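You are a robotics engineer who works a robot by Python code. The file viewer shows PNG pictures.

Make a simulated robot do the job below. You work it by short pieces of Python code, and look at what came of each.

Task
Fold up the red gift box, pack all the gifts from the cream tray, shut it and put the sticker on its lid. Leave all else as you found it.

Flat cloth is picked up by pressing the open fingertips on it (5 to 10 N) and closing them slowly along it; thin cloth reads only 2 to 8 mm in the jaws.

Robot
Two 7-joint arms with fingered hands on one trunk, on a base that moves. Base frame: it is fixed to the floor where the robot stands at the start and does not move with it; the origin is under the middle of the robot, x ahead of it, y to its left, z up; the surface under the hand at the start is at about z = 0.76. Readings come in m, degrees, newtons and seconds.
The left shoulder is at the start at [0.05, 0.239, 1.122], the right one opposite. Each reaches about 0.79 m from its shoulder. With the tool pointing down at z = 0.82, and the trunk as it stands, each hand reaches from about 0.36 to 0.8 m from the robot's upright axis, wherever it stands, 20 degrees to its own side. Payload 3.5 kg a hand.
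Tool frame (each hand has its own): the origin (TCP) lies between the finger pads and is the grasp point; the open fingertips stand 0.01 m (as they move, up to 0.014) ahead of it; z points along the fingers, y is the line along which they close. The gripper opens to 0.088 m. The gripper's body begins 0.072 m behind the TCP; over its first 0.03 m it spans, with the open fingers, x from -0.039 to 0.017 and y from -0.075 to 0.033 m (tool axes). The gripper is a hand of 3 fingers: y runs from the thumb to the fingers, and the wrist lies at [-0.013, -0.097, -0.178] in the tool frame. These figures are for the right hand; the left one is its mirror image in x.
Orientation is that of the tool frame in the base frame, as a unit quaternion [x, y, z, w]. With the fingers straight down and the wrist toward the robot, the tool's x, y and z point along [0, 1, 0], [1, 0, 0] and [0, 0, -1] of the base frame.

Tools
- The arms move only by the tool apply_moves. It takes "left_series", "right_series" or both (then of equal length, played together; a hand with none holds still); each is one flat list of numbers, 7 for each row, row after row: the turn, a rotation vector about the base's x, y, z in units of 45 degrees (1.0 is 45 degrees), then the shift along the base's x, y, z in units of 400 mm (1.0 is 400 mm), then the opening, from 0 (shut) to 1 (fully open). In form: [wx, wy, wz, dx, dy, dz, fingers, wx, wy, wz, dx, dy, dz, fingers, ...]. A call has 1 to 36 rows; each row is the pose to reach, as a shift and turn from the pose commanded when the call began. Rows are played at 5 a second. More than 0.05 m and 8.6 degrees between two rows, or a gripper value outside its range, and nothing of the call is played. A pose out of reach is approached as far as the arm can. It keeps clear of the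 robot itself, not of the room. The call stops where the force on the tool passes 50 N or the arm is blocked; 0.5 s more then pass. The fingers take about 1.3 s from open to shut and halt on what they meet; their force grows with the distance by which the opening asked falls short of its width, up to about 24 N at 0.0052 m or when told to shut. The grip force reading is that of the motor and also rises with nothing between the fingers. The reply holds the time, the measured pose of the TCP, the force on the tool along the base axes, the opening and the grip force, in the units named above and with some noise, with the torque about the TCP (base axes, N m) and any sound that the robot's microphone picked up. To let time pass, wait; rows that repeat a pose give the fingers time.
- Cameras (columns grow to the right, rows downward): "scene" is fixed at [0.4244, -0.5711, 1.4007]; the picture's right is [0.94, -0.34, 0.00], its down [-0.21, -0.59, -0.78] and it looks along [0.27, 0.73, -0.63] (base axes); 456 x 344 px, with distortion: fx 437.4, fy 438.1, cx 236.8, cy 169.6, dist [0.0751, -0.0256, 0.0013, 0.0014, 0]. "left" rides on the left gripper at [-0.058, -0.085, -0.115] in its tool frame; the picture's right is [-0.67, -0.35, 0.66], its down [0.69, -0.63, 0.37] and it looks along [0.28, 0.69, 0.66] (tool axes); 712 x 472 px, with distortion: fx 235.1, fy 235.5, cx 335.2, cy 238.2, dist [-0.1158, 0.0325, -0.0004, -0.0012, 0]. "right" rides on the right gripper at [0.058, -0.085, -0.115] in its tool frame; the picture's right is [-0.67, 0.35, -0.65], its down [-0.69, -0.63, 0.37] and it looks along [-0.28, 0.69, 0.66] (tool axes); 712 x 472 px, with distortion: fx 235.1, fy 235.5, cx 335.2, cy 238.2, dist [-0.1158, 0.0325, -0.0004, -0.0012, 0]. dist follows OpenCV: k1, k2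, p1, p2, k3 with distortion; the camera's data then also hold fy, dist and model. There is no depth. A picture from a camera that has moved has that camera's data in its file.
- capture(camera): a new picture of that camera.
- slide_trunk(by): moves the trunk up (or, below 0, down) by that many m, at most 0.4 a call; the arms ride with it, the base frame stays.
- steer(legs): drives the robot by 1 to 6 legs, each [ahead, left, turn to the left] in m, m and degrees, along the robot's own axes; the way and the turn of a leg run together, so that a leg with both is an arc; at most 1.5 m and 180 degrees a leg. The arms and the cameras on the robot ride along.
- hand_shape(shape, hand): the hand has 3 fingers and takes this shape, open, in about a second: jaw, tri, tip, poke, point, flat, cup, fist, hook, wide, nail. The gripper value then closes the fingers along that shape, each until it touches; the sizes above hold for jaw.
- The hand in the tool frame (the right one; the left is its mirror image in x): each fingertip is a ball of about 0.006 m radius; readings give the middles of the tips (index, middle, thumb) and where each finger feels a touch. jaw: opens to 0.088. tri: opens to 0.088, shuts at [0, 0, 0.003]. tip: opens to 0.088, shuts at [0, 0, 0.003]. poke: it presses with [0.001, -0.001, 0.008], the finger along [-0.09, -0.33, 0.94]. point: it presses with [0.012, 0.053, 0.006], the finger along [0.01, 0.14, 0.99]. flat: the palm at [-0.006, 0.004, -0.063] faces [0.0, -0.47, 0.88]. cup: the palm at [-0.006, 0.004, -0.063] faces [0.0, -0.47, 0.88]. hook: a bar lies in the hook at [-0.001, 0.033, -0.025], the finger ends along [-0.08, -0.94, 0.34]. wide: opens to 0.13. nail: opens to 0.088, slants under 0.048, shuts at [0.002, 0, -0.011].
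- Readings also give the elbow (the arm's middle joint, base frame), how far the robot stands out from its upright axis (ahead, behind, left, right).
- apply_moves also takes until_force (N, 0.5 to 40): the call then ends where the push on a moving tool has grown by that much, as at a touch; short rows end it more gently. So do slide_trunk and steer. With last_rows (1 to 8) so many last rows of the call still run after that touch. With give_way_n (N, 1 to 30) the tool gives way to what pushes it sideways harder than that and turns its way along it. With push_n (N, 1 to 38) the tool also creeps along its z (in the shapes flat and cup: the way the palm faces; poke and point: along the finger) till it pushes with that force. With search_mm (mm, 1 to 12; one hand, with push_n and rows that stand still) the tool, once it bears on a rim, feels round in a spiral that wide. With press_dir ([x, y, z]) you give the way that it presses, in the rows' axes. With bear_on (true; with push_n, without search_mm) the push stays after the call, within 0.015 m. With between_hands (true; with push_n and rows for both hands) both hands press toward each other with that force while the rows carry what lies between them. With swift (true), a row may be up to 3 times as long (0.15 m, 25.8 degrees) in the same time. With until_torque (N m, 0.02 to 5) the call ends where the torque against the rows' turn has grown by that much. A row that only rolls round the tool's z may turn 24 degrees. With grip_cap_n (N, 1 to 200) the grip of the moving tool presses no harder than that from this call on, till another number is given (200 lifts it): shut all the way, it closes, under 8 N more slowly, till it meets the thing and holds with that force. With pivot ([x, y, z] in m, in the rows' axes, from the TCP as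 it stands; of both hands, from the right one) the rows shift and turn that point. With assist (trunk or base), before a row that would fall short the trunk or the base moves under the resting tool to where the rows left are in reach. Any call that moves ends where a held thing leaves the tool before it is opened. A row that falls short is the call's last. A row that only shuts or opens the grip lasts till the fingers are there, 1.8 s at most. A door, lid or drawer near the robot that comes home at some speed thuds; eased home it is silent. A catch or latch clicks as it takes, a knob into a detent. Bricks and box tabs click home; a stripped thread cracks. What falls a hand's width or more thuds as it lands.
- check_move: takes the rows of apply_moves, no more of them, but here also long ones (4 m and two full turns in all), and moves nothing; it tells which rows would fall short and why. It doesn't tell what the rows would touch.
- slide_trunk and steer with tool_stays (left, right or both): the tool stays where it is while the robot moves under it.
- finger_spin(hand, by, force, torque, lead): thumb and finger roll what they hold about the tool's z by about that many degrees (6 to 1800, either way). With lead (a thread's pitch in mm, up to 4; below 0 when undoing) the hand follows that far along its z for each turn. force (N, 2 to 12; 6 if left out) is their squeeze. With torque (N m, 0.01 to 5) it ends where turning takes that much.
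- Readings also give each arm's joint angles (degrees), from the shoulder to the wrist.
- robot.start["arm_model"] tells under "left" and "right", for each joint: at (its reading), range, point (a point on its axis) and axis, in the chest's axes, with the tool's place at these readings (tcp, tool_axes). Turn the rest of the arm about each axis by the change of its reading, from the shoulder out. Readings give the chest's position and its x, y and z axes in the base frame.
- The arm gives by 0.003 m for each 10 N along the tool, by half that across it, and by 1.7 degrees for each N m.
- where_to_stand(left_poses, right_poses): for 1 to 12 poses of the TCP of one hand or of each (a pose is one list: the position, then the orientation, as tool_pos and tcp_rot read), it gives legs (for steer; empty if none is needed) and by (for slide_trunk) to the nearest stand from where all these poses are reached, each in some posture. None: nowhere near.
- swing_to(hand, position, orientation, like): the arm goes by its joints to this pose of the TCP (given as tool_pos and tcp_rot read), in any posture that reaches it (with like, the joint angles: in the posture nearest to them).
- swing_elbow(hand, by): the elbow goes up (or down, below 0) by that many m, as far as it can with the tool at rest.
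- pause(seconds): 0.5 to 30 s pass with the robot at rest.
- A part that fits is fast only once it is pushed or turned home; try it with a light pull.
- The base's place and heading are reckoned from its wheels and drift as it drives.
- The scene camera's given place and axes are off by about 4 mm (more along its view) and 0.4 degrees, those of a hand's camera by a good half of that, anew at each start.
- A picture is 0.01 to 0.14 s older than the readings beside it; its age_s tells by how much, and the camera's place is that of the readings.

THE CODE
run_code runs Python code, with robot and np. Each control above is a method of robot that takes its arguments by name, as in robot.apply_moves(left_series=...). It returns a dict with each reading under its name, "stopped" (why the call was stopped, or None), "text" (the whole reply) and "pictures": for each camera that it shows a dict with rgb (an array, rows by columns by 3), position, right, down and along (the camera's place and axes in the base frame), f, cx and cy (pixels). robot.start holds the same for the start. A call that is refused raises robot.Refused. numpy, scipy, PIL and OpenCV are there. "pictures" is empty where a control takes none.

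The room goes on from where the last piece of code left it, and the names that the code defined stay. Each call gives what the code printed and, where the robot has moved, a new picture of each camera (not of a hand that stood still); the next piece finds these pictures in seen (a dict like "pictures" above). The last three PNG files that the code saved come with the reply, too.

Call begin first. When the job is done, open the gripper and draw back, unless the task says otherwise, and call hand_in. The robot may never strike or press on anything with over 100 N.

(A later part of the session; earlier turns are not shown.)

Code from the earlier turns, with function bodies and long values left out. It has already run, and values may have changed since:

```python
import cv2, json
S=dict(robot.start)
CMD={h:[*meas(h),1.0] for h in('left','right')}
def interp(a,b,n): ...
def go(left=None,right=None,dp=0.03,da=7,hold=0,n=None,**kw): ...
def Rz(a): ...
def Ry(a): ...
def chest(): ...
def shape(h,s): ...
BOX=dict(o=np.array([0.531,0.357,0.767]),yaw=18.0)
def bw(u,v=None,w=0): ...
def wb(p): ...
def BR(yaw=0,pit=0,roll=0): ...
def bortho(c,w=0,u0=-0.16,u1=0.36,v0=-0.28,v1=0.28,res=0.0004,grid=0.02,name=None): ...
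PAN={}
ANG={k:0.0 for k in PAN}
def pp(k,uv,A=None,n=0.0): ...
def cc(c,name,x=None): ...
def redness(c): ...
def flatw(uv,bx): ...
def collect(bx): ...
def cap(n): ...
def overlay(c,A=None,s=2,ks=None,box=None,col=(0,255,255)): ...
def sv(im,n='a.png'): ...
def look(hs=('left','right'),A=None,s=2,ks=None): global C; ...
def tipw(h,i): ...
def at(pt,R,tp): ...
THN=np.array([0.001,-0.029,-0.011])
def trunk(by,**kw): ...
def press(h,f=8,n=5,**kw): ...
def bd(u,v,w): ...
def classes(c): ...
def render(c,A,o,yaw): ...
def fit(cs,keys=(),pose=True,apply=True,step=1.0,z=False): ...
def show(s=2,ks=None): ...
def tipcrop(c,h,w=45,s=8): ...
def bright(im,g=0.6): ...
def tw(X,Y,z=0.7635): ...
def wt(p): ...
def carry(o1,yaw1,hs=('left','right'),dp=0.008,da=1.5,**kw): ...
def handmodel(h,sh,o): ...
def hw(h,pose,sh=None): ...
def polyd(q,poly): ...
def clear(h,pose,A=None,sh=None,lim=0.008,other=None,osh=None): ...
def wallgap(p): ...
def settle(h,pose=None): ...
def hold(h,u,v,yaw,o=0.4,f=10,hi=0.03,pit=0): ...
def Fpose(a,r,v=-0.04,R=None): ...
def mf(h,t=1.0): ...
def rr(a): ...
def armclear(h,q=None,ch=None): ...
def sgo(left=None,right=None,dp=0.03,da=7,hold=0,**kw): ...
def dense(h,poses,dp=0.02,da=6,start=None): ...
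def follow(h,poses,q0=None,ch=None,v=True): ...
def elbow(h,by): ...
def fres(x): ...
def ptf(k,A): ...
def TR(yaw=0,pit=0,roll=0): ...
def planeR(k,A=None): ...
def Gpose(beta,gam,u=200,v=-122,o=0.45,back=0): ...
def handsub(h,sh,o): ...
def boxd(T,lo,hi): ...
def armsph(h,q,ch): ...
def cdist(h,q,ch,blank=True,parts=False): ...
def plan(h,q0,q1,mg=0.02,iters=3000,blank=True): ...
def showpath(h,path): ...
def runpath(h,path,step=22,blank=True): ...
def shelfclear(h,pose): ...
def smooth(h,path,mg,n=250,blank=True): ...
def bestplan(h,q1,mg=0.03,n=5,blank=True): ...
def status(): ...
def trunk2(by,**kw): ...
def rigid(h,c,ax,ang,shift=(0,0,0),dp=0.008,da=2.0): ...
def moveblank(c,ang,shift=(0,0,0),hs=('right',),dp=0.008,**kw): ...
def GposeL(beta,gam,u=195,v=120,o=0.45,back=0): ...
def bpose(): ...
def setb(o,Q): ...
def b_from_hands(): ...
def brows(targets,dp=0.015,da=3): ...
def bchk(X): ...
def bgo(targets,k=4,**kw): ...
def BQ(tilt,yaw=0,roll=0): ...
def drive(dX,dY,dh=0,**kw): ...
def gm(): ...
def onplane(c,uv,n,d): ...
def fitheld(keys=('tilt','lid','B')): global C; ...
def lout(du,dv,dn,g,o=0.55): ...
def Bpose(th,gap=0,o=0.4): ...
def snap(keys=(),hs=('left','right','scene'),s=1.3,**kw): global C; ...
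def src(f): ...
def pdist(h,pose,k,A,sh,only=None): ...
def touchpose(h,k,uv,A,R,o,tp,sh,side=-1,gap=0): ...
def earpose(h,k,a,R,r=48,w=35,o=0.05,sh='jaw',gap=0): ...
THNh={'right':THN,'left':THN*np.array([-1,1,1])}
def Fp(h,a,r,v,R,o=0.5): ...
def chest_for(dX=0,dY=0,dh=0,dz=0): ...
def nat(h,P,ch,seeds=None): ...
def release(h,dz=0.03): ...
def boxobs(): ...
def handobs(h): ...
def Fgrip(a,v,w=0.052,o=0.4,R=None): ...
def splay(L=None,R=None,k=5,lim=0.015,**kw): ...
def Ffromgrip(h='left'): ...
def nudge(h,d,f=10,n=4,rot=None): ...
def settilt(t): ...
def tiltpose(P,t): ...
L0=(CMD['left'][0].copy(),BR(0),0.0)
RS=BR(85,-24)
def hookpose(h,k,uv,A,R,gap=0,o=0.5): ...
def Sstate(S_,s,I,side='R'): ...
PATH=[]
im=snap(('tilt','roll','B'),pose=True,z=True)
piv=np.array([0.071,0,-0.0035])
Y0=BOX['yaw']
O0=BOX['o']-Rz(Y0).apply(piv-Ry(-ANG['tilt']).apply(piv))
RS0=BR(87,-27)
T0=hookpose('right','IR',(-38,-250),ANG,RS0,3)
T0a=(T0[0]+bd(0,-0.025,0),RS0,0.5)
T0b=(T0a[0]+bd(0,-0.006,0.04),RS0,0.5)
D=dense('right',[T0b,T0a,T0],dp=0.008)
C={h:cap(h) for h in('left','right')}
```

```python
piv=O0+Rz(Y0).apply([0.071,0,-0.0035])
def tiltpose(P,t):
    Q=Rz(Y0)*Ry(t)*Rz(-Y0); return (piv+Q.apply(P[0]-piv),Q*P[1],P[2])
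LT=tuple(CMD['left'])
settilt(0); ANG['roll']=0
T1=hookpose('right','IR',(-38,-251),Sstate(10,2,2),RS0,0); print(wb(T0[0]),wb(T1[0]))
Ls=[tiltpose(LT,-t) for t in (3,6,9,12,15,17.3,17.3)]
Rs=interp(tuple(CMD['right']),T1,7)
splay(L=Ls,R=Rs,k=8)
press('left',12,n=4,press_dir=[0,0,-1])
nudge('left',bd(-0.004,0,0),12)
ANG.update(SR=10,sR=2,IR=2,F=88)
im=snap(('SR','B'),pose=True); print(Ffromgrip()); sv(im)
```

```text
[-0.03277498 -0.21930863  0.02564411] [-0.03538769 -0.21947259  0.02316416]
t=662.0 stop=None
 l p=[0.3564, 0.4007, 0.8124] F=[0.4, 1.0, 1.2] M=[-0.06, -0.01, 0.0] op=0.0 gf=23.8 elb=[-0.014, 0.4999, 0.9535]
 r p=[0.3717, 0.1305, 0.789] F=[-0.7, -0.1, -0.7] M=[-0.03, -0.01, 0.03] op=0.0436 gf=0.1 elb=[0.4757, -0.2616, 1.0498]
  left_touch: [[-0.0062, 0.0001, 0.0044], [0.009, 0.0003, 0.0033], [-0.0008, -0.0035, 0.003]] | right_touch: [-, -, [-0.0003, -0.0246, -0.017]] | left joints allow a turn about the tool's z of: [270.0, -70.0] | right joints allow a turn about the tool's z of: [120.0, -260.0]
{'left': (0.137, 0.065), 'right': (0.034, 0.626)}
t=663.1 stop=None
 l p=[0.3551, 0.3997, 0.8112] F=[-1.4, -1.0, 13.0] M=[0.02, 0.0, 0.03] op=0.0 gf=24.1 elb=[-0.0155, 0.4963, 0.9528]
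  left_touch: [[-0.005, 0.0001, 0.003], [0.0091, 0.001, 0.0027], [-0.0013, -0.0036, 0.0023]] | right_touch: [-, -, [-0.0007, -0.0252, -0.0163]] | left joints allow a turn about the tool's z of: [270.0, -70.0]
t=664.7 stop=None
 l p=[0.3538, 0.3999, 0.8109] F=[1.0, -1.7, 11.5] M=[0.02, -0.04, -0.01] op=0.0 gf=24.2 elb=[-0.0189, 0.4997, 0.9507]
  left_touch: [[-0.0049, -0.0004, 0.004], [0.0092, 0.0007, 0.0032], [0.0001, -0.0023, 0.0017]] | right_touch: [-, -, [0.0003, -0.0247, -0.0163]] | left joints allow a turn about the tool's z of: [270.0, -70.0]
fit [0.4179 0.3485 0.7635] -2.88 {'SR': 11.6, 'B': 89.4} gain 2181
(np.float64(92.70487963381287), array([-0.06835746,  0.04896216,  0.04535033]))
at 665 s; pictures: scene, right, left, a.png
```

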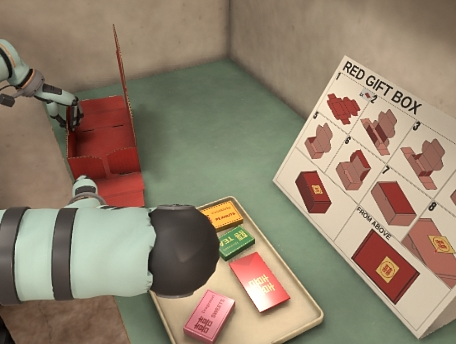

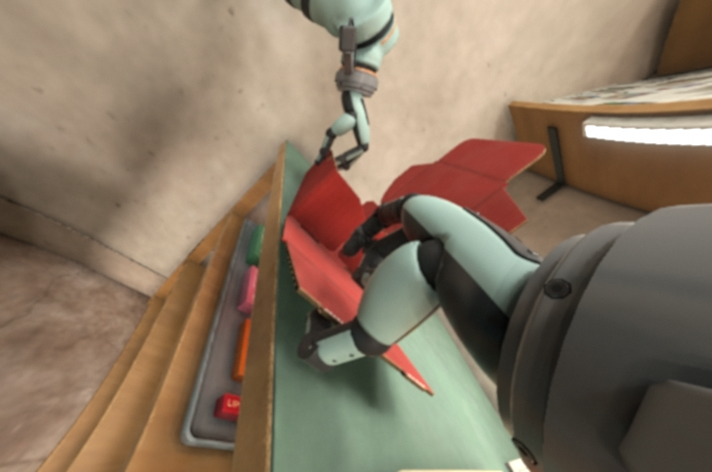

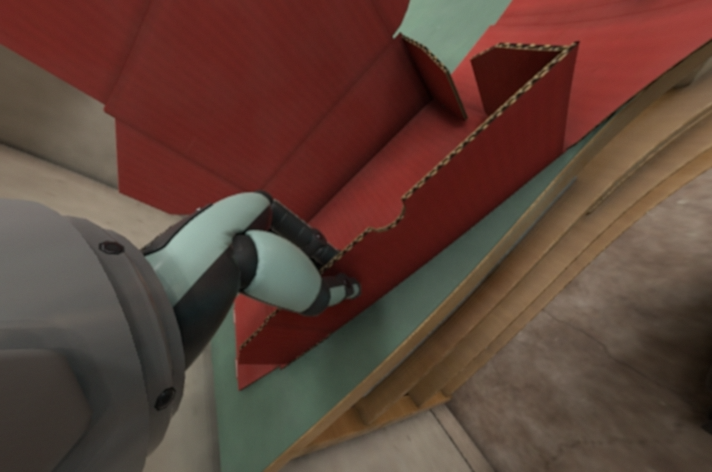

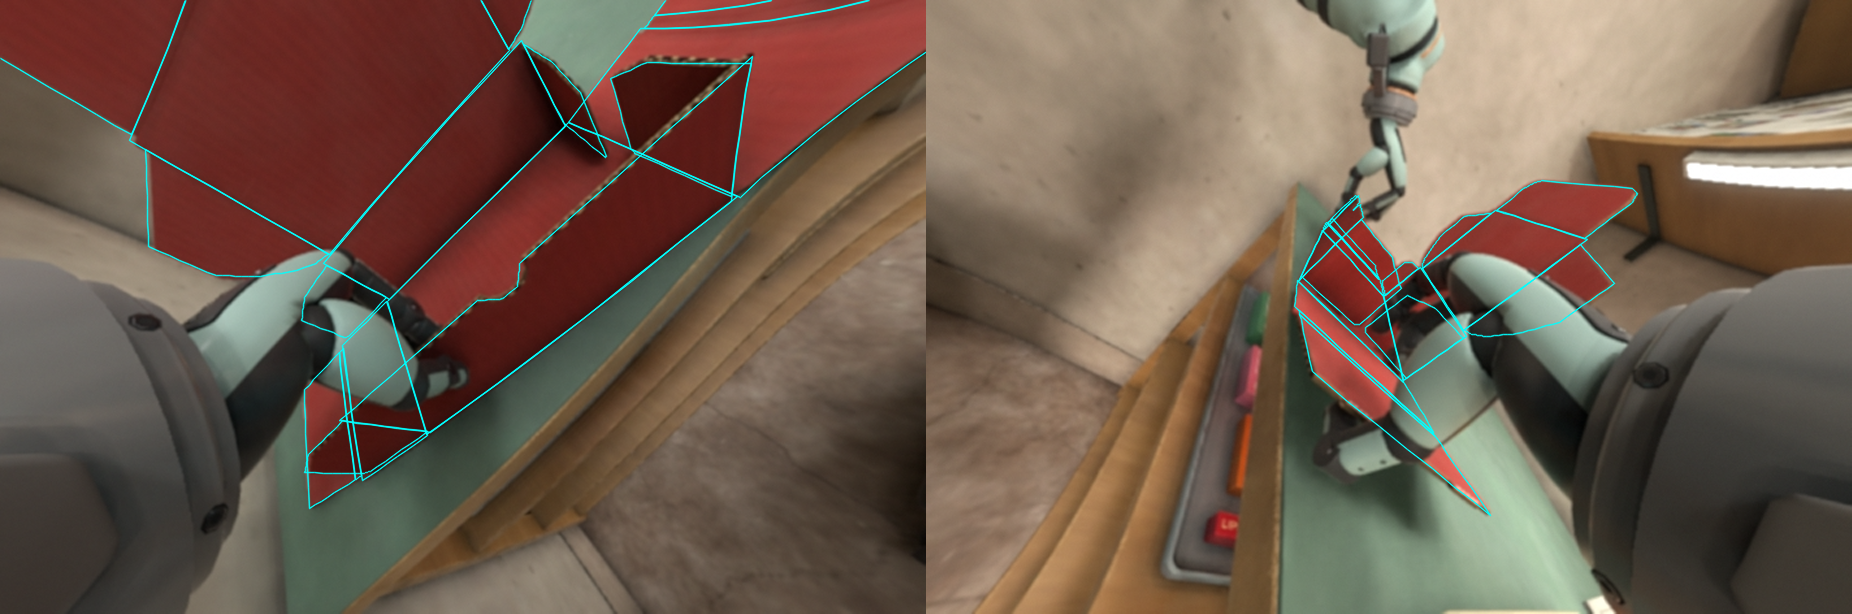

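```python
nudge('left',bd(-0.002,0,0),13)
RS=BR(85,-24)
PATH=[]
for S_,s,I,u,r in ((20,5,5,-36,60),(35,8,8,-32,60),(50,9,9,-25,60),(70,9,9,-15,59),(88,9,9,-8,58)):
    A=Sstate(S_,s,I); P=hookpose('right','IR',(u,-190-r),A,RS); PATH.append(P)
    print(S_,s,I,wb(P[0]).round(3),clear('right',P,A,'nail',0.012,other=CMD['left'],osh='jaw'))
splay(R=dense('right',PATH[:3],dp=0.01),k=6)
ANG.update(SR=50,sR=9,IR=9)
im=snap(('SR','sR','IR'),pose=True); sv(im,'a.png'); sv(overlay(C['scene'],s=3,box=(0,0,300,260)),'b.png')
```

```text
t=666.1 stop=None
 l p=[0.3514, 0.4, 0.8104] F=[1.2, -0.8, 13.2] M=[-0.05, -0.03, 0.02] op=0.0 gf=24.1 elb=[-0.0195, 0.4975, 0.9534]
  left_touch: [[-0.005, -0.0001, 0.0037], [0.0085, 0.0008, 0.0033], [-0.0011, -0.0029, 0.0023]] | right_touch: [-, -, [0.0001, -0.0236, -0.0157]] | left joints allow a turn about the tool's z of: [270.0, -70.0]
20 5 5 [-0.032 -0.211  0.052] {'IR:thumb': 0}
35 8 8 [-0.028 -0.189  0.089] {'IR:thumb': 1}
50 9 9 [-0.021 -0.161  0.116] {'IR:thumb': 1}
70 9 9 [-0.011 -0.117  0.136] {'IR:thumb': 2}
88 9 9 [-0.004 -0.073  0.141] {'IR:thumb': 2}
t=670.9 stop=None
 r p=[0.3868, 0.1879, 0.881] F=[0.0, -0.4, -0.9] M=[-0.01, 0.02, 0.0] op=0.0441 gf=0.1 elb=[0.4774, -0.2051, 1.1431]
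  left_touch: [[-0.0035, 0.0002, 0.0044], [0.0084, -0.0005, 0.0033], [0.0001, -0.0034, 0.0018]] | right_touch: [-, -, [-0.0004, -0.0228, -0.0111]] | right joints allow a turn about the tool's z of: [70.0, -290.0]
{'right': (0.135, 0.565)}
fit [0.4188 0.3474 0.7635] -2.43 {'SR': 51.6, 'sR': 3.7, 'IR': 10.5} gain 903
at 671 s; pictures: scene, right, a.png, b.png
```

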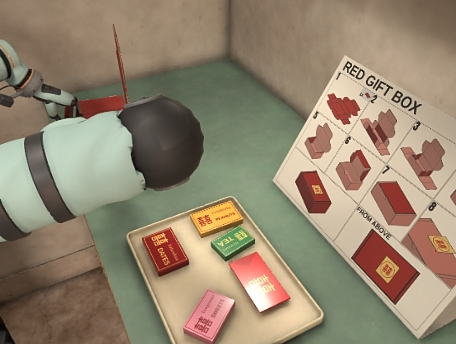

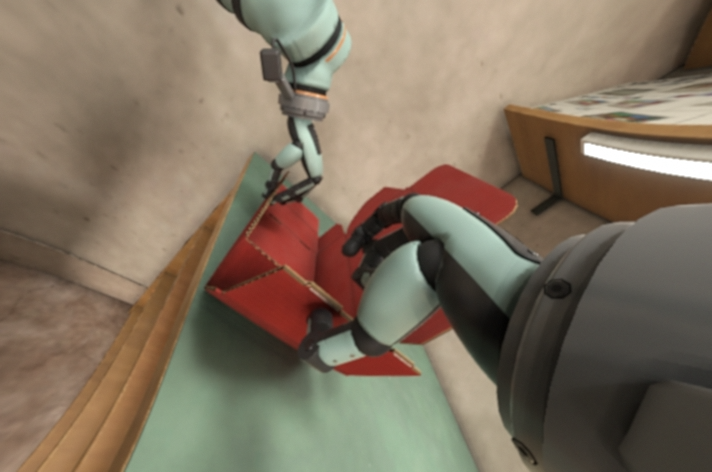

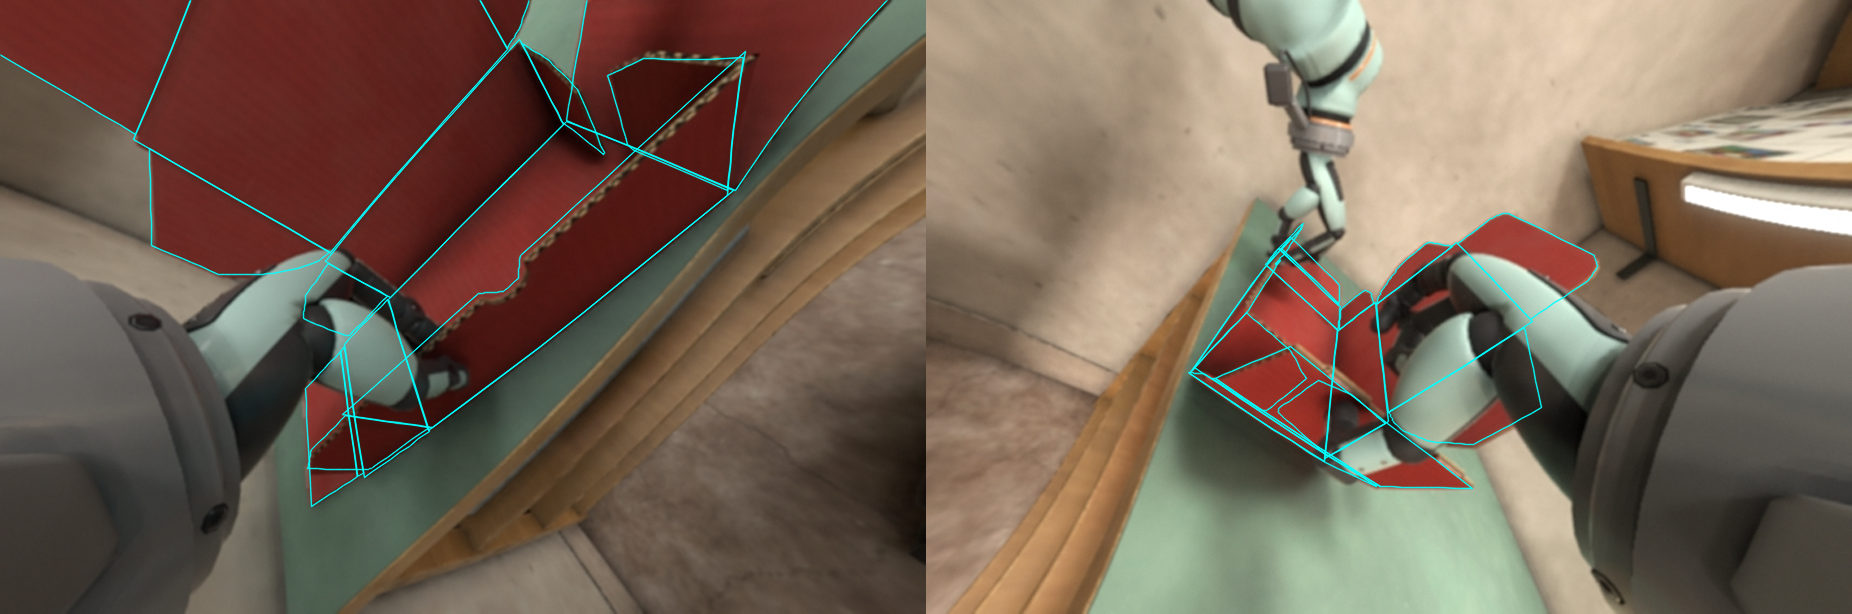

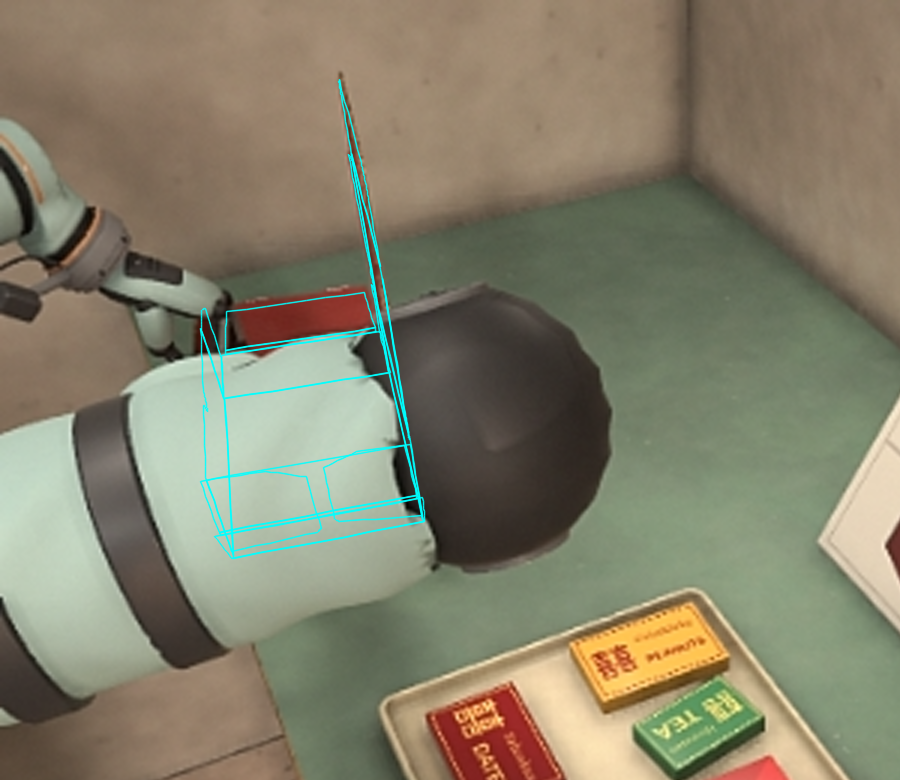

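```python
ANG['F']=Ffromgrip()[0]; print(ANG['F']); ANG['F']=86
fit(list(C.values()),('B','lid','DR','DL','T'),pose=True)
print('dust flap u (inner face):',pp('DR',[(156,-124),(176,-144),(204,-161),(249,-161)]).round(4))
sv(np.hstack([overlay(C['left'],s=3,box=(330,0,660,200)),overlay(C['right'],s=3,box=(280,160,610,360))]))
```

```text
88.08810398803698
fit [0.4189 0.3476 0.7635] -2.5 {'B': 89.1, 'lid': 0.2, 'DR': 0.8, 'DL': 0.7, 'T': 1.7} gain 27
dust flap u (inner face): [[ 0.07   -0.124   0.0869]
 [ 0.07   -0.144   0.1069]
 [ 0.0701 -0.161   0.1349]
 [ 0.0706 -0.161   0.1799]]
at 671 s; pictures: a.png
```

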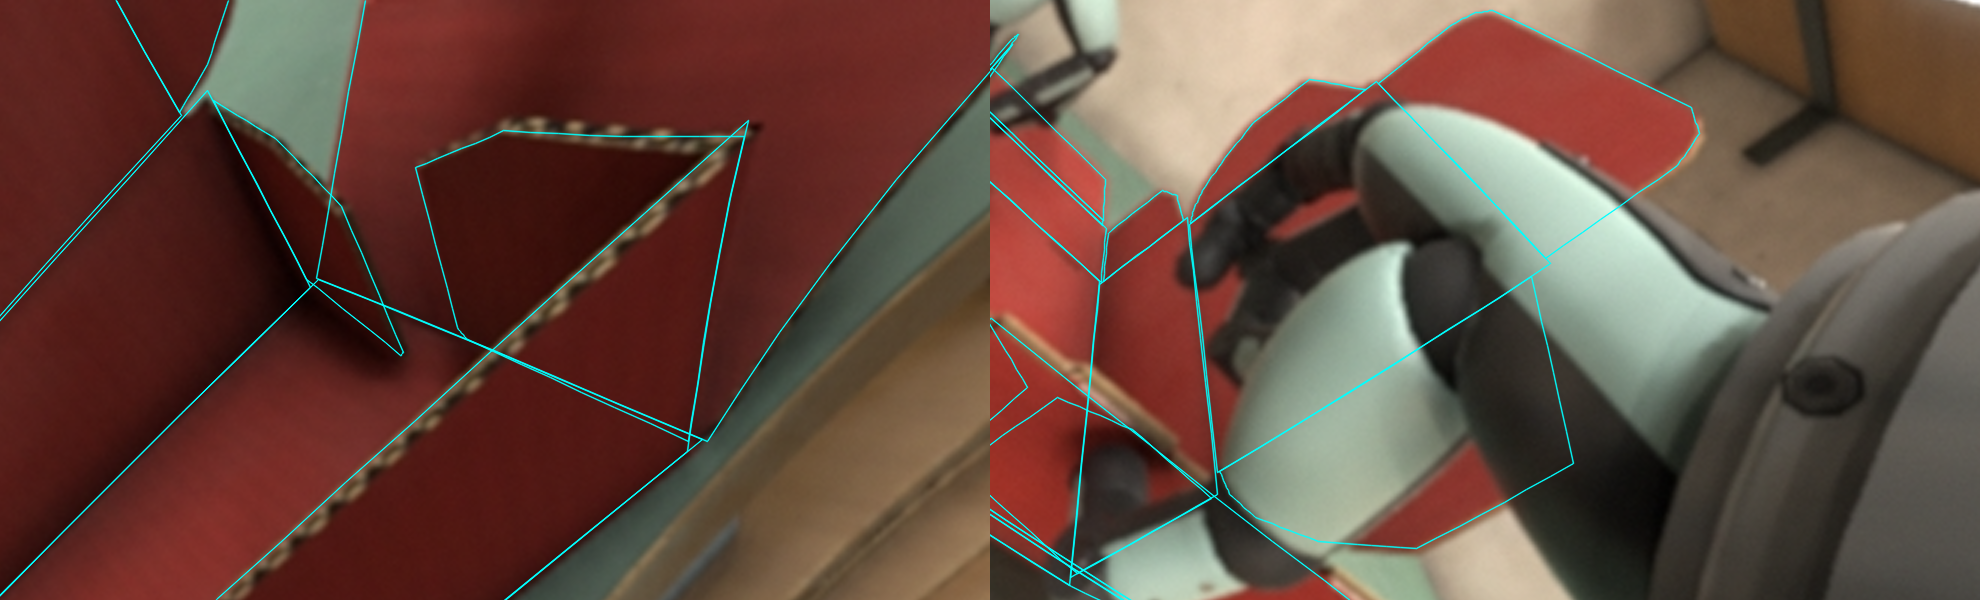

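```python
PATH=[]
for S_,s,I,u,r in ((60,7,8,-20,59),(70,7,8,-15,59),(80,7,8,-11,58),(89,8,8,-8,58),(91,18,16,-8,56),(91,25,24,-8,54)):
    A=Sstate(S_,s,I); P=hookpose('right','IR',(u,-190-r),A,RS); PATH.append(P)
    print(S_,s,I,wb(P[0]).round(3),clear('right',P,A,'nail',0.012,other=CMD['left'],osh='jaw'))
D=dense('right',PATH,dp=0.008)
for i in range(0,len(D),4):
    splay(R=D[i:i+4],quiet=True); print(wb(CMD['right'][0]).round(3),S['right_wrist_force'],S.get('right_touch'))
print(mf('right'))
ANG.update(SR=91,sR=25,IR=24)
im=snap(('SR','sR','IR','B'),pose=True); sv(im,'a.png')
```

```text
60 7 8 [-0.016 -0.143  0.127] {'IR:thumb': 1}
70 7 8 [-0.011 -0.12   0.136] {'IR:thumb': 1}
80 7 8 [-0.007 -0.096  0.14 ] {'IR:thumb': 2, 'IR:middle': 12}
89 8 8 [-0.004 -0.073  0.141] {'IR:thumb': 2}
91 18 16 [-0.004 -0.051  0.133] {'IR:thumb': 2}
91 25 24 [-0.004 -0.039  0.124] {'IR:thumb': 3}
[-0.015 -0.137  0.129] [0.0, -1.0, -0.6] [None, None, [0.0012, -0.0232, -0.0101]]
[-0.01  -0.114  0.137] [0.0, -0.7, 0.6] [None, None, [0.0009, -0.0228, -0.0085]]
[-0.006 -0.088  0.14 ] [0.3, -1.1, -0.7] [None, None, [-0.0022, -0.0265, -0.0045]]
[-0.004 -0.058  0.136] [-0.2, -0.9, 0.9] [None, None, [-0.0031, -0.0247, -0.0031]]
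[-0.004 -0.039  0.124] [0.0, -1.9, 0.7] [None, None, [-0.0028, -0.0239, -0.0039]]
[-0.47 -0.72  1.8 ]
fit [0.4197 0.3486 0.7635] -2.8 {'SR': 90.3, 'sR': 33.7, 'IR': 18.4, 'B': 89.5} gain 829
at 678 s; pictures: scene, right, a.png
```

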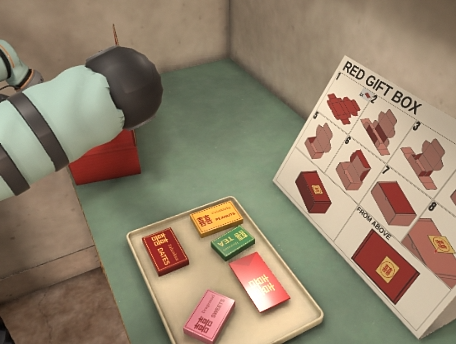

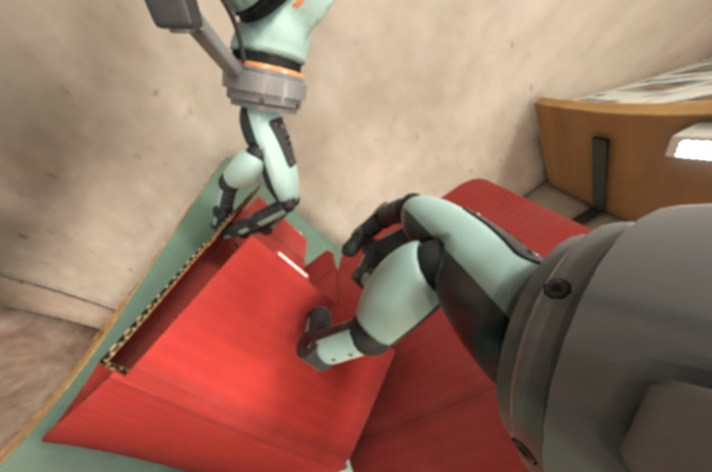

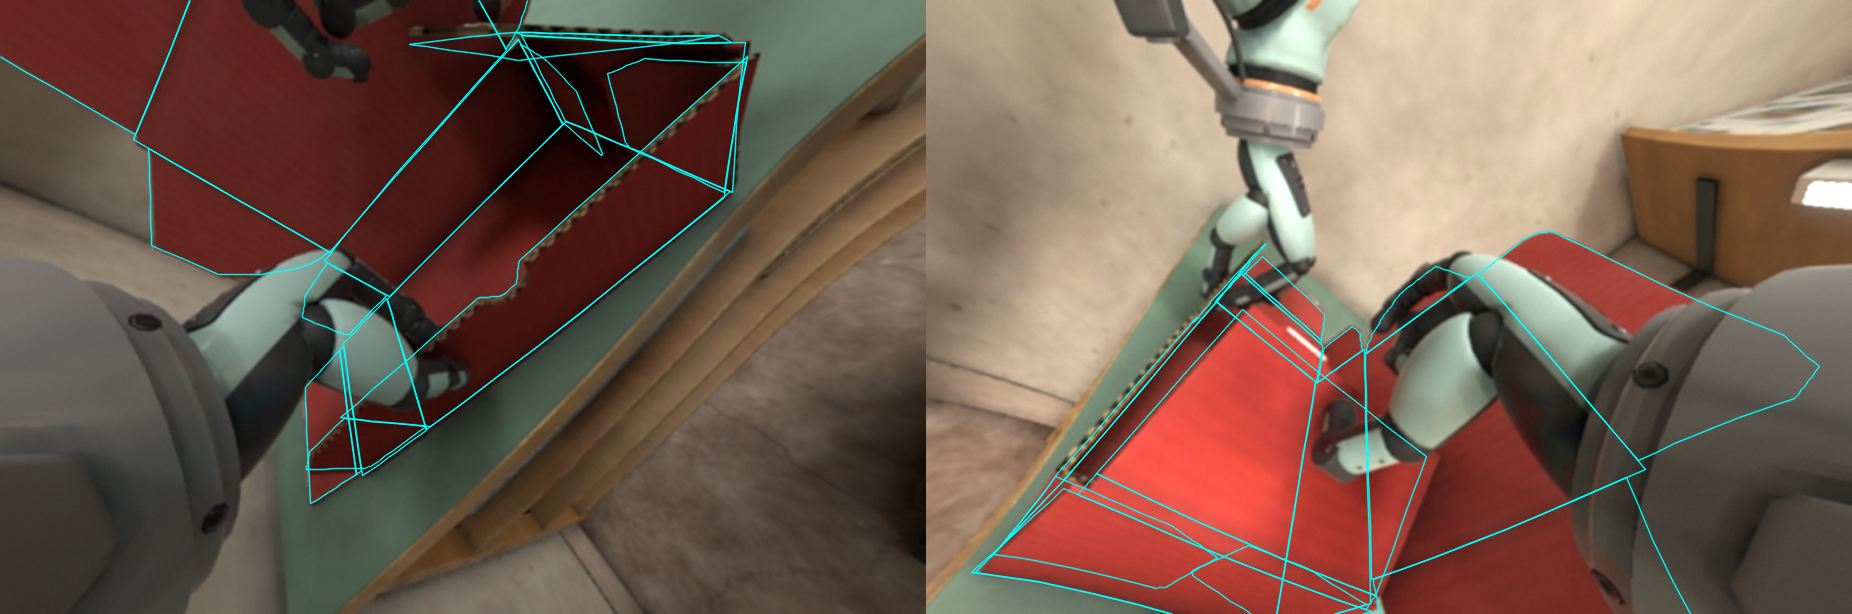

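```python
def pdist(h,pose,k,A,sh,only=None):
    nm,W,r=hw(h,pose,sh)
    if only: m=np.isin(nm,only); nm,W,r=nm[m],W[m],r[m]
    q=wb(W); R,t=ptf(k,A); l=(q-t)@R+[0,0,0.0015]
    d=np.hypot(polyd(l[:,:2],np.array(PAN[k][3])/1000),l[:,2])-r-0.0015
    i=d.argmin(); return d[i],str(nm[i]),(l[i]*1000).round()
def touchpose(h,k,uv,A,R,o,tp,sh,side=-1,gap=0,only=None,n=40.0):
    for it in range(60):
        P=(at(bw(pp(k,uv,A,side*n-1.5)),R,tp),R,o); d=pdist(h,P,k,A,sh,only)[0]*1000-gap
        if abs(d)<0.1: break
        n-=d*0.8
    return P
KN=np.array([0,-0.047,-0.018])
ANG.update(SR=91,sR=27,IR=21)
PATH=[];ST=[]
for T,r,pt in ((60,42,-24),(75,46,-22),(90,49,-20),(105,51,-16),(120,52,-12),(135,52,-8),(150,52,-3)):
    A=Sstate(91,min(T*0.55,90),T-min(T*0.55,90)); R=BR(84,pt)
    P=touchpose('right','IR',(-4,-190-r),A,R,0.5,KN,'nail',-1,0,['thumb'],25); PATH.append(P); ST.append(A)
    print(T,wb(P[0]).round(3),pdist('right',P,'IR',A,'nail')[1:],clear('right',P,A,'nail',0.012,other=CMD['left'],osh='jaw'))
follow('right',PATH)
```

```text
60 [ 0.001 -0.026  0.118] ('thumb', array([  -2., -249.,   -8.])) {'IR:thumb': 3}
75 [ 0.001 -0.012  0.104] ('thumb', array([  -2., -255.,   -8.])) {'IR:thumb': 3}
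90 [ 0.001 -0.003  0.087] ('thumb', array([  -4., -239.,   -9.])) {'IR:thumb': 3}
105 [0.001 0.    0.069] ('thumb', array([  -4., -241.,   -9.])) {'IR:thumb': 3}
120 [ 0.001 -0.002  0.05 ] ('thumb', array([  -4., -242.,   -9.])) {'IR:thumb': 3, 'other:index-index': 29}
135 [ 0.001 -0.008  0.034] ('thumb', array([  -4., -242.,   -9.])) {'IR:thumb': 3, 'other:index-index': 29}
150 [ 0.001 -0.019  0.018] ('thumb', array([  -4., -242.,   -9.])) {'IR:thumb': 2}
   [ 111.   32. -106.   96.   20.  -26.  107.] marg 41 elb [ 0.45 -0.08  1.15] (0.164, 0.435)
   [ 112.   28. -108.   90.   22.  -23.  106.] marg 39 elb [ 0.45 -0.06  1.14] (0.154, 0.418)
   [ 113.   24. -110.   86.   24.  -21.  105.] marg 37 elb [ 0.44 -0.05  1.14] (0.14, 0.406)
   [ 115.   20. -116.   82.   28.  -17.  104.] marg 31 elb [ 0.42 -0.03  1.14] (0.129, 0.396)
   [ 118.   16. -122.   78.   33.  -12.  104.] marg 25 elb [ 0.41 -0.01  1.15] (0.118, 0.39)
   [ 120.   12. -128.   76.   36.   -8.  104.] marg 19 elb [0.39 0.01 1.15] (0.107, 0.388)
   [ 124.    6. -136.   73.   41.   -1.  105.] marg 11 elb [0.37 0.03 1.16] (0.098, 0.388)
at 678 s; pictures: none, as the robot has not moved
```

```python
D=dense('right',PATH[:4],dp=0.007)
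for i in range(0,len(D),4):
    splay(R=D[i:i+4],quiet=True); print(wb(CMD['right'][0]).round(3),S['right_wrist_force'],S.get('right_touch'))
print(mf('right'))
ANG.update(ST[3])
C={h:cap(h) for h in('left','right','scene')}; sv(np.hstack([overlay(C[h],s=1.3) for h in('left','right')]),'a.png')
sv(np.hstack([cv2.resize(np.ascontiguousarray(C['left']['rgb'][0:220,330:660]),None,fx=3,fy=3,interpolation=cv2.INTER_CUBIC),cv2.resize(np.ascontiguousarray(C['right']['rgb'][252:472,0:330]),None,fx=3,fy=3,interpolation=cv2.INTER_CUBIC)]),'b.png')
```

```text
[ 0.001 -0.021  0.114] [-0.2, -1.6, 0.6] [None, None, [-0.0027, -0.0252, -0.0041]]
[ 0.001 -0.006  0.093] [-0.4, -0.2, 2.3] [None, None, [-0.0036, -0.0306, -0.0048]]
[0.001 0.    0.069] [-0.7, -0.5, 1.4] [None, None, [-0.0025, -0.0494, -0.012]]
[-0.17 -0.71  1.1 ]
at 683 s; pictures: scene, right, a.png, b.png
```

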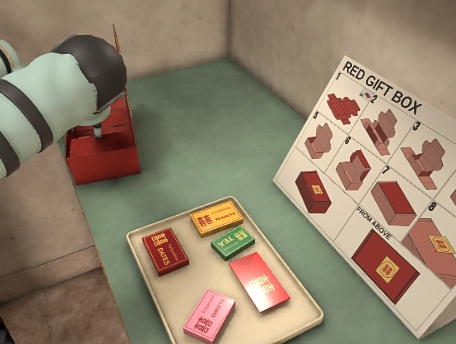

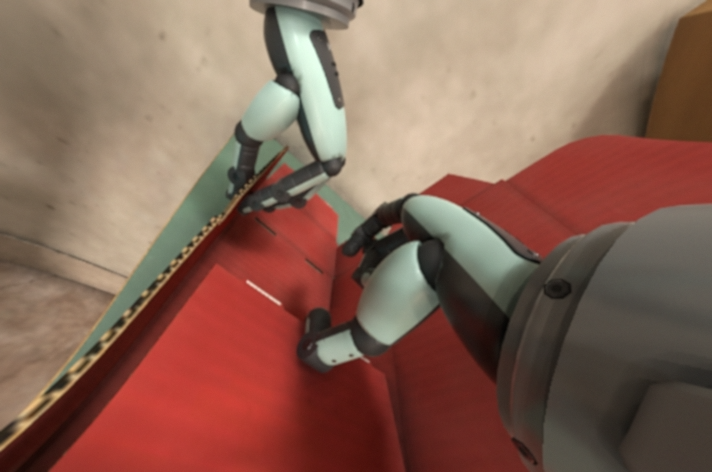

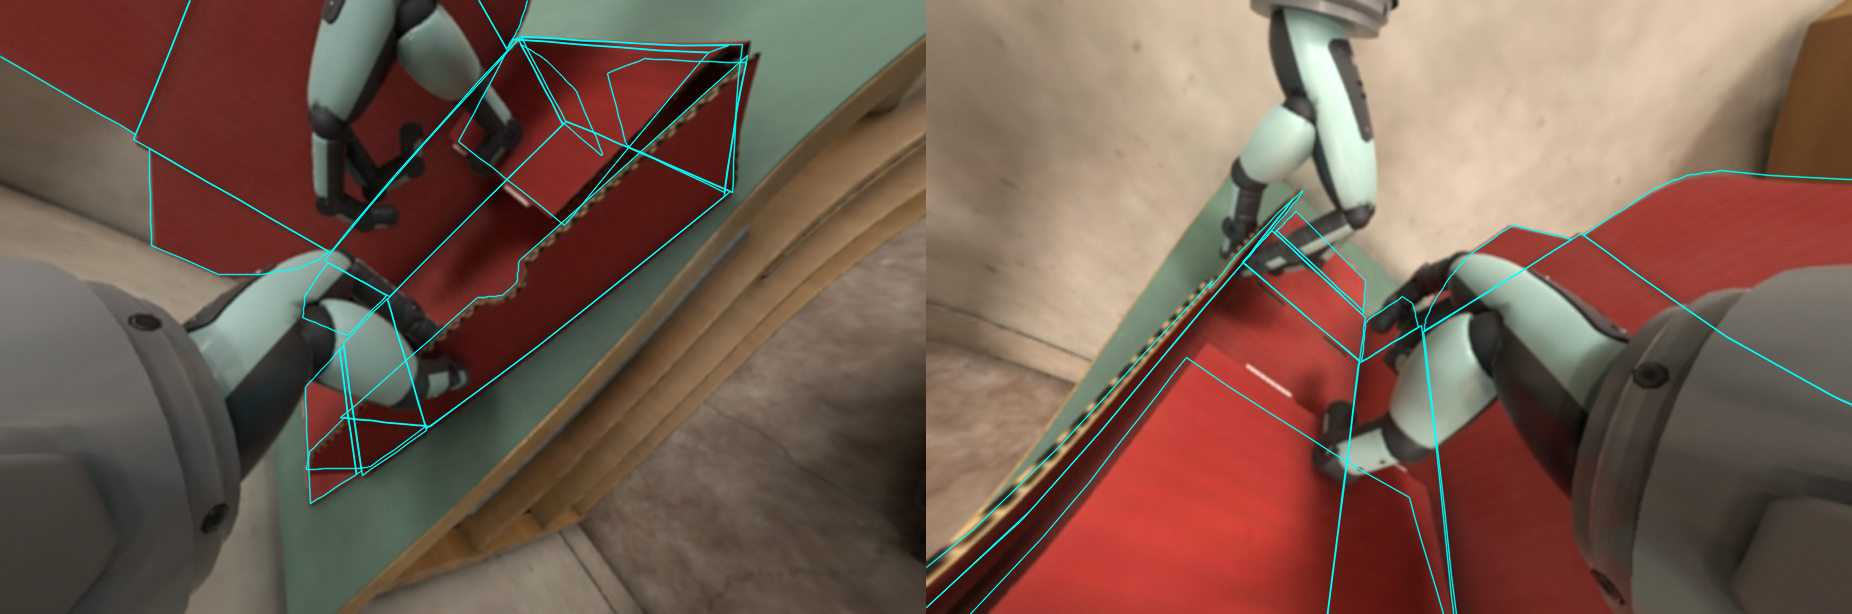

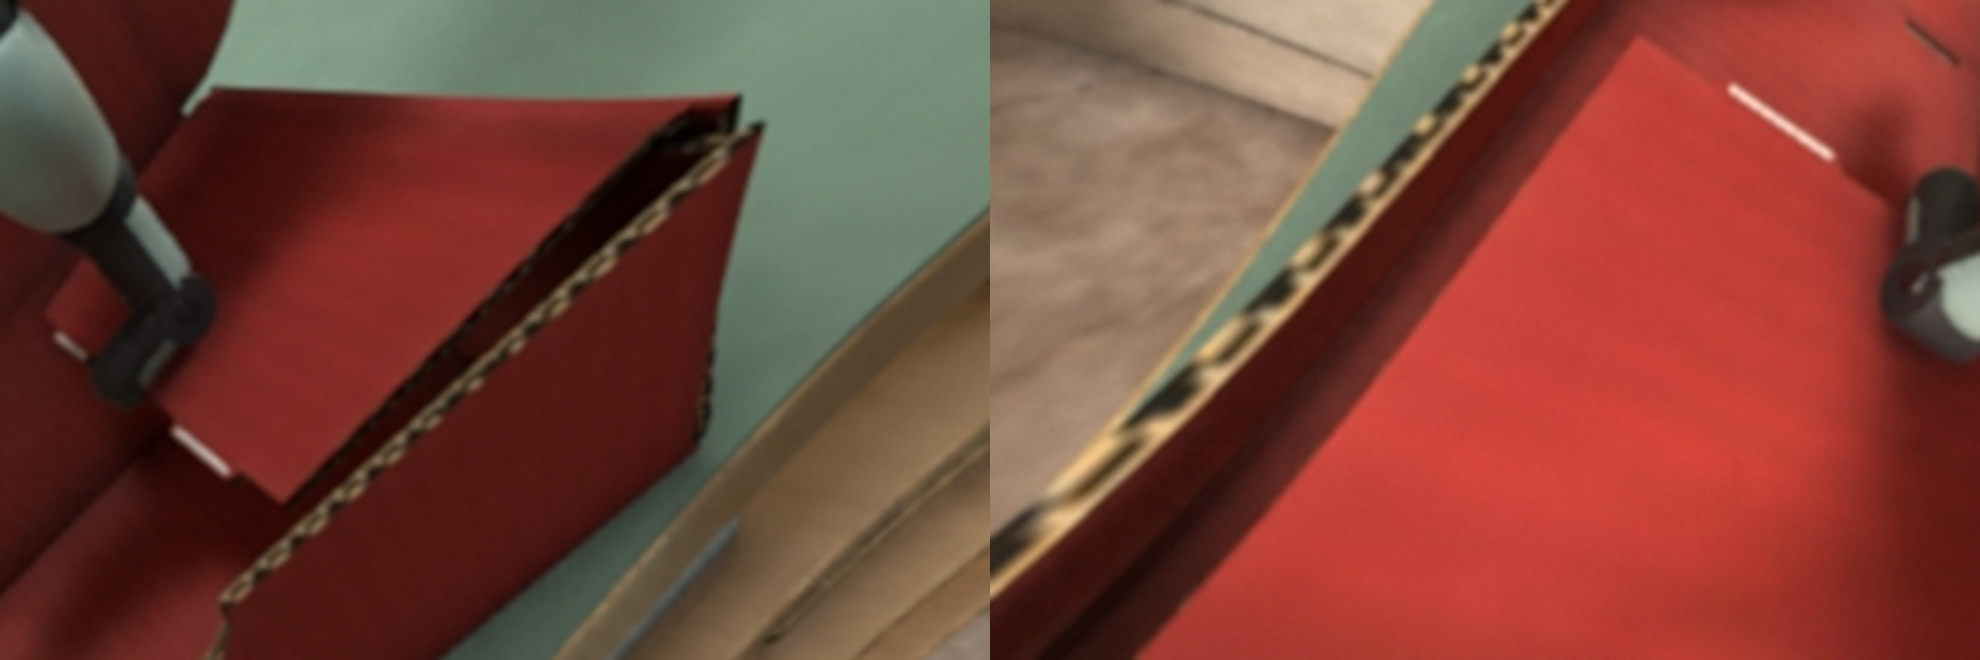

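```python
D=dense('right',PATH[4:5],dp=0.005)
splay(R=D,quiet=True); print(mf('right',1.5))
C={h:cap(h) for h in('left','right')}
sv(np.hstack([cv2.resize(np.ascontiguousarray(C['left']['rgb'][0:220,330:660]),None,fx=3,fy=3,interpolation=cv2.INTER_CUBIC),cv2.resize(np.ascontiguousarray(C['right']['rgb'][252:472,0:330]),None,fx=3,fy=3,interpolation=cv2.INTER_CUBIC)]),'b.png')
BK=[]
for S_,T,r,pt in ((90,105,49,-16),(87,92,46,-20),(82,80,44,-22),(75,68,42,-24),(68,57,40,-24),(60,45,38,-24),(50,38,38,-24)):
    A=Sstate(S_,T*0.65,T*0.35); R=BR(84,pt)
    P=touchpose('right','IR',(-4,-190-r),A,R,0.5,KN,'nail',-1,0,['thumb'],35); BK.append(P)
    print(S_,T,wb(P[0]).round(3),pdist('right',P,'IR',A,'nail')[1:],clear('right',P,A,'nail',0.012))
```

```text
[0.46 0.92 1.1 ]
90 105 [ 0.001 -0.002  0.069] ('thumb', array([  -4., -239.,   -9.])) {'IR:thumb': 3}
87 92 [ 0.001 -0.011  0.088] ('thumb', array([  -4., -236.,   -9.])) {'IR:thumb': 3}
82 80 [ 0.001 -0.027  0.107] ('thumb', array([  -2., -252.,   -8.])) {'IR:thumb': 3}
75 68 [ 0.001 -0.053  0.121] ('thumb', array([  -2., -248.,   -8.])) {'IR:thumb': 3}
68 57 [ 0.001 -0.082  0.125] ('thumb', array([  -2., -242.,   -8.])) {'IR:thumb': 2, 'IR:middle': 11}
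60 45 [ 0.001 -0.113  0.117] ('middle', array([   8., -265.,    4.])) {'IR:thumb': 2, 'IR:middle': -1}
50 38 [ 0.001 -0.138  0.103] ('middle', array([   7., -264.,    5.])) {'IR:thumb': 2, 'IR:middle': -1}
at 685 s; pictures: scene, right, b.png
```

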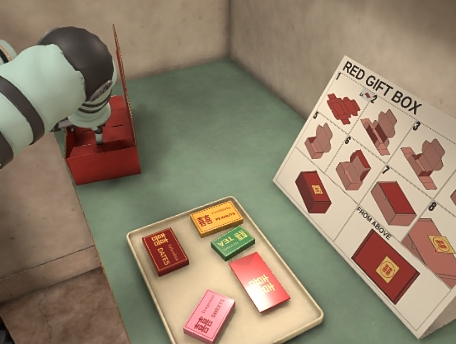

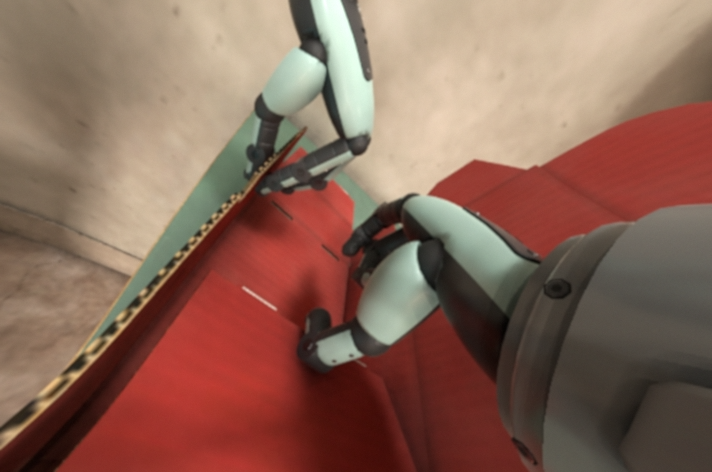

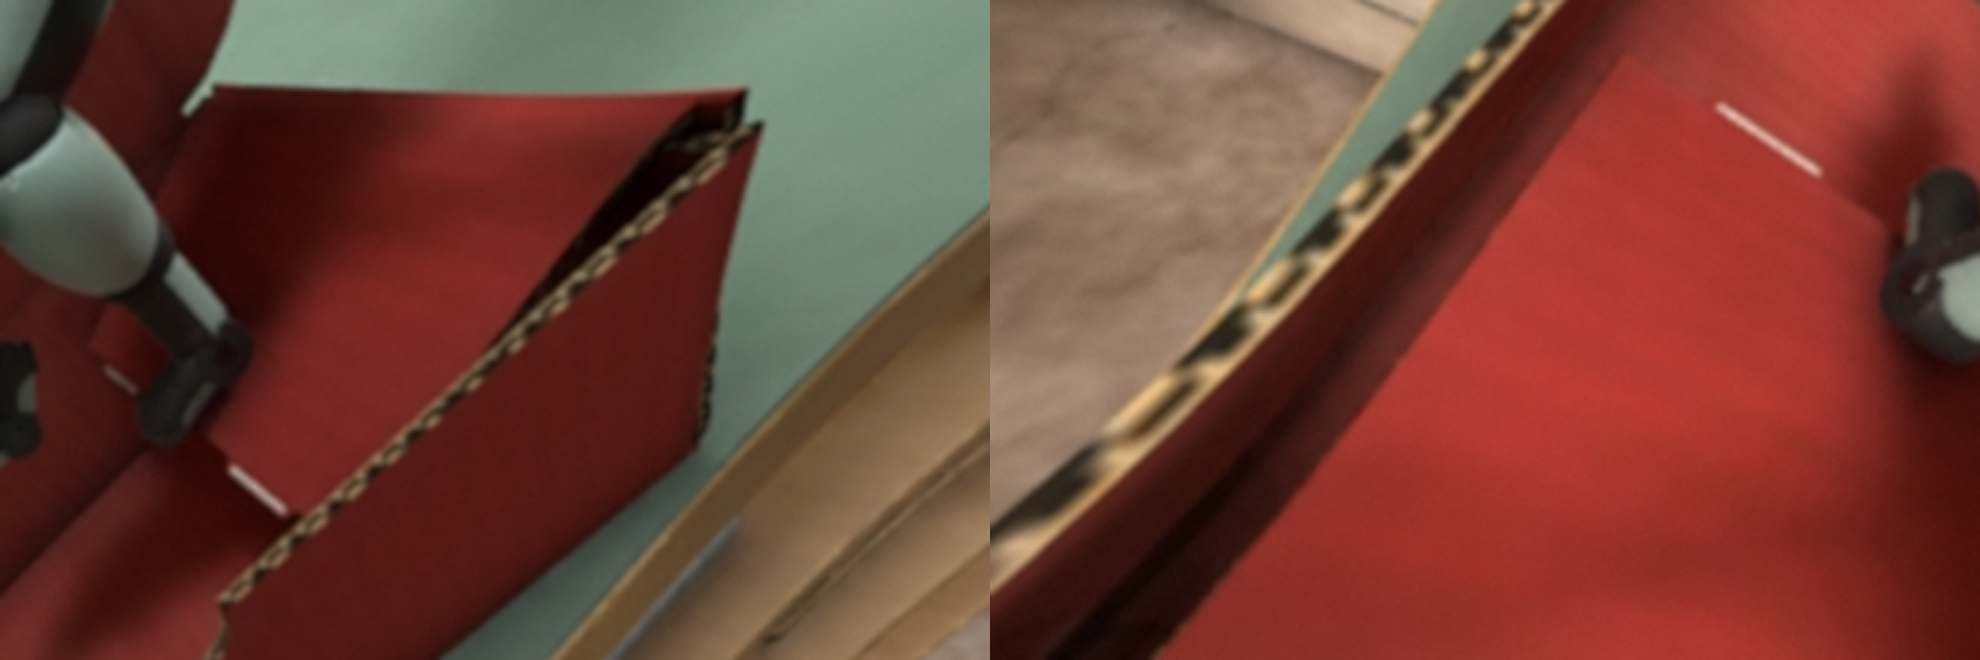

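```python
def crops():
    global C
    C={h:cap(h) for h in('left','right')}
    return np.hstack([cv2.resize(np.ascontiguousarray(C['left']['rgb'][0:220,330:660]),None,fx=3,fy=3,interpolation=cv2.INTER_CUBIC),cv2.resize(np.ascontiguousarray(C['right']['rgb'][252:472,0:330]),None,fx=3,fy=3,interpolation=cv2.INTER_CUBIC)])
ims=[]
for T,r,pt in ((133,50,-8),(146,52,-3)):
    A=Sstate(90,90,T-90); R=BR(84,pt)
    P=touchpose('right','IR',(-4,-190-r),A,R,0.5,KN,'nail',-1,0,['thumb'],25)
    print(T,wb(P[0]).round(3),clear('right',P,A,'nail',0.012,other=CMD['left'],osh='jaw'))
    splay(R=dense('right',[P],dp=0.005),quiet=True); print(mf('right',1),S.get('right_touch'))
    ims.append(crops())
sv(np.vstack(ims))
```

```text
133 [ 0.001 -0.009  0.035] {'IR:thumb': 3, 'other:index-index': 30}
[0.02 1.6  1.3 ] [None, None, [-0.0016, -0.0512, -0.0132]]
146 [ 0.001 -0.016  0.02 ] {'IR:thumb': 2}
[0.5  0.02 0.6 ] [None, None, [-0.0023, -0.052, -0.0141]]
at 690 s; pictures: scene, right, a.png
```

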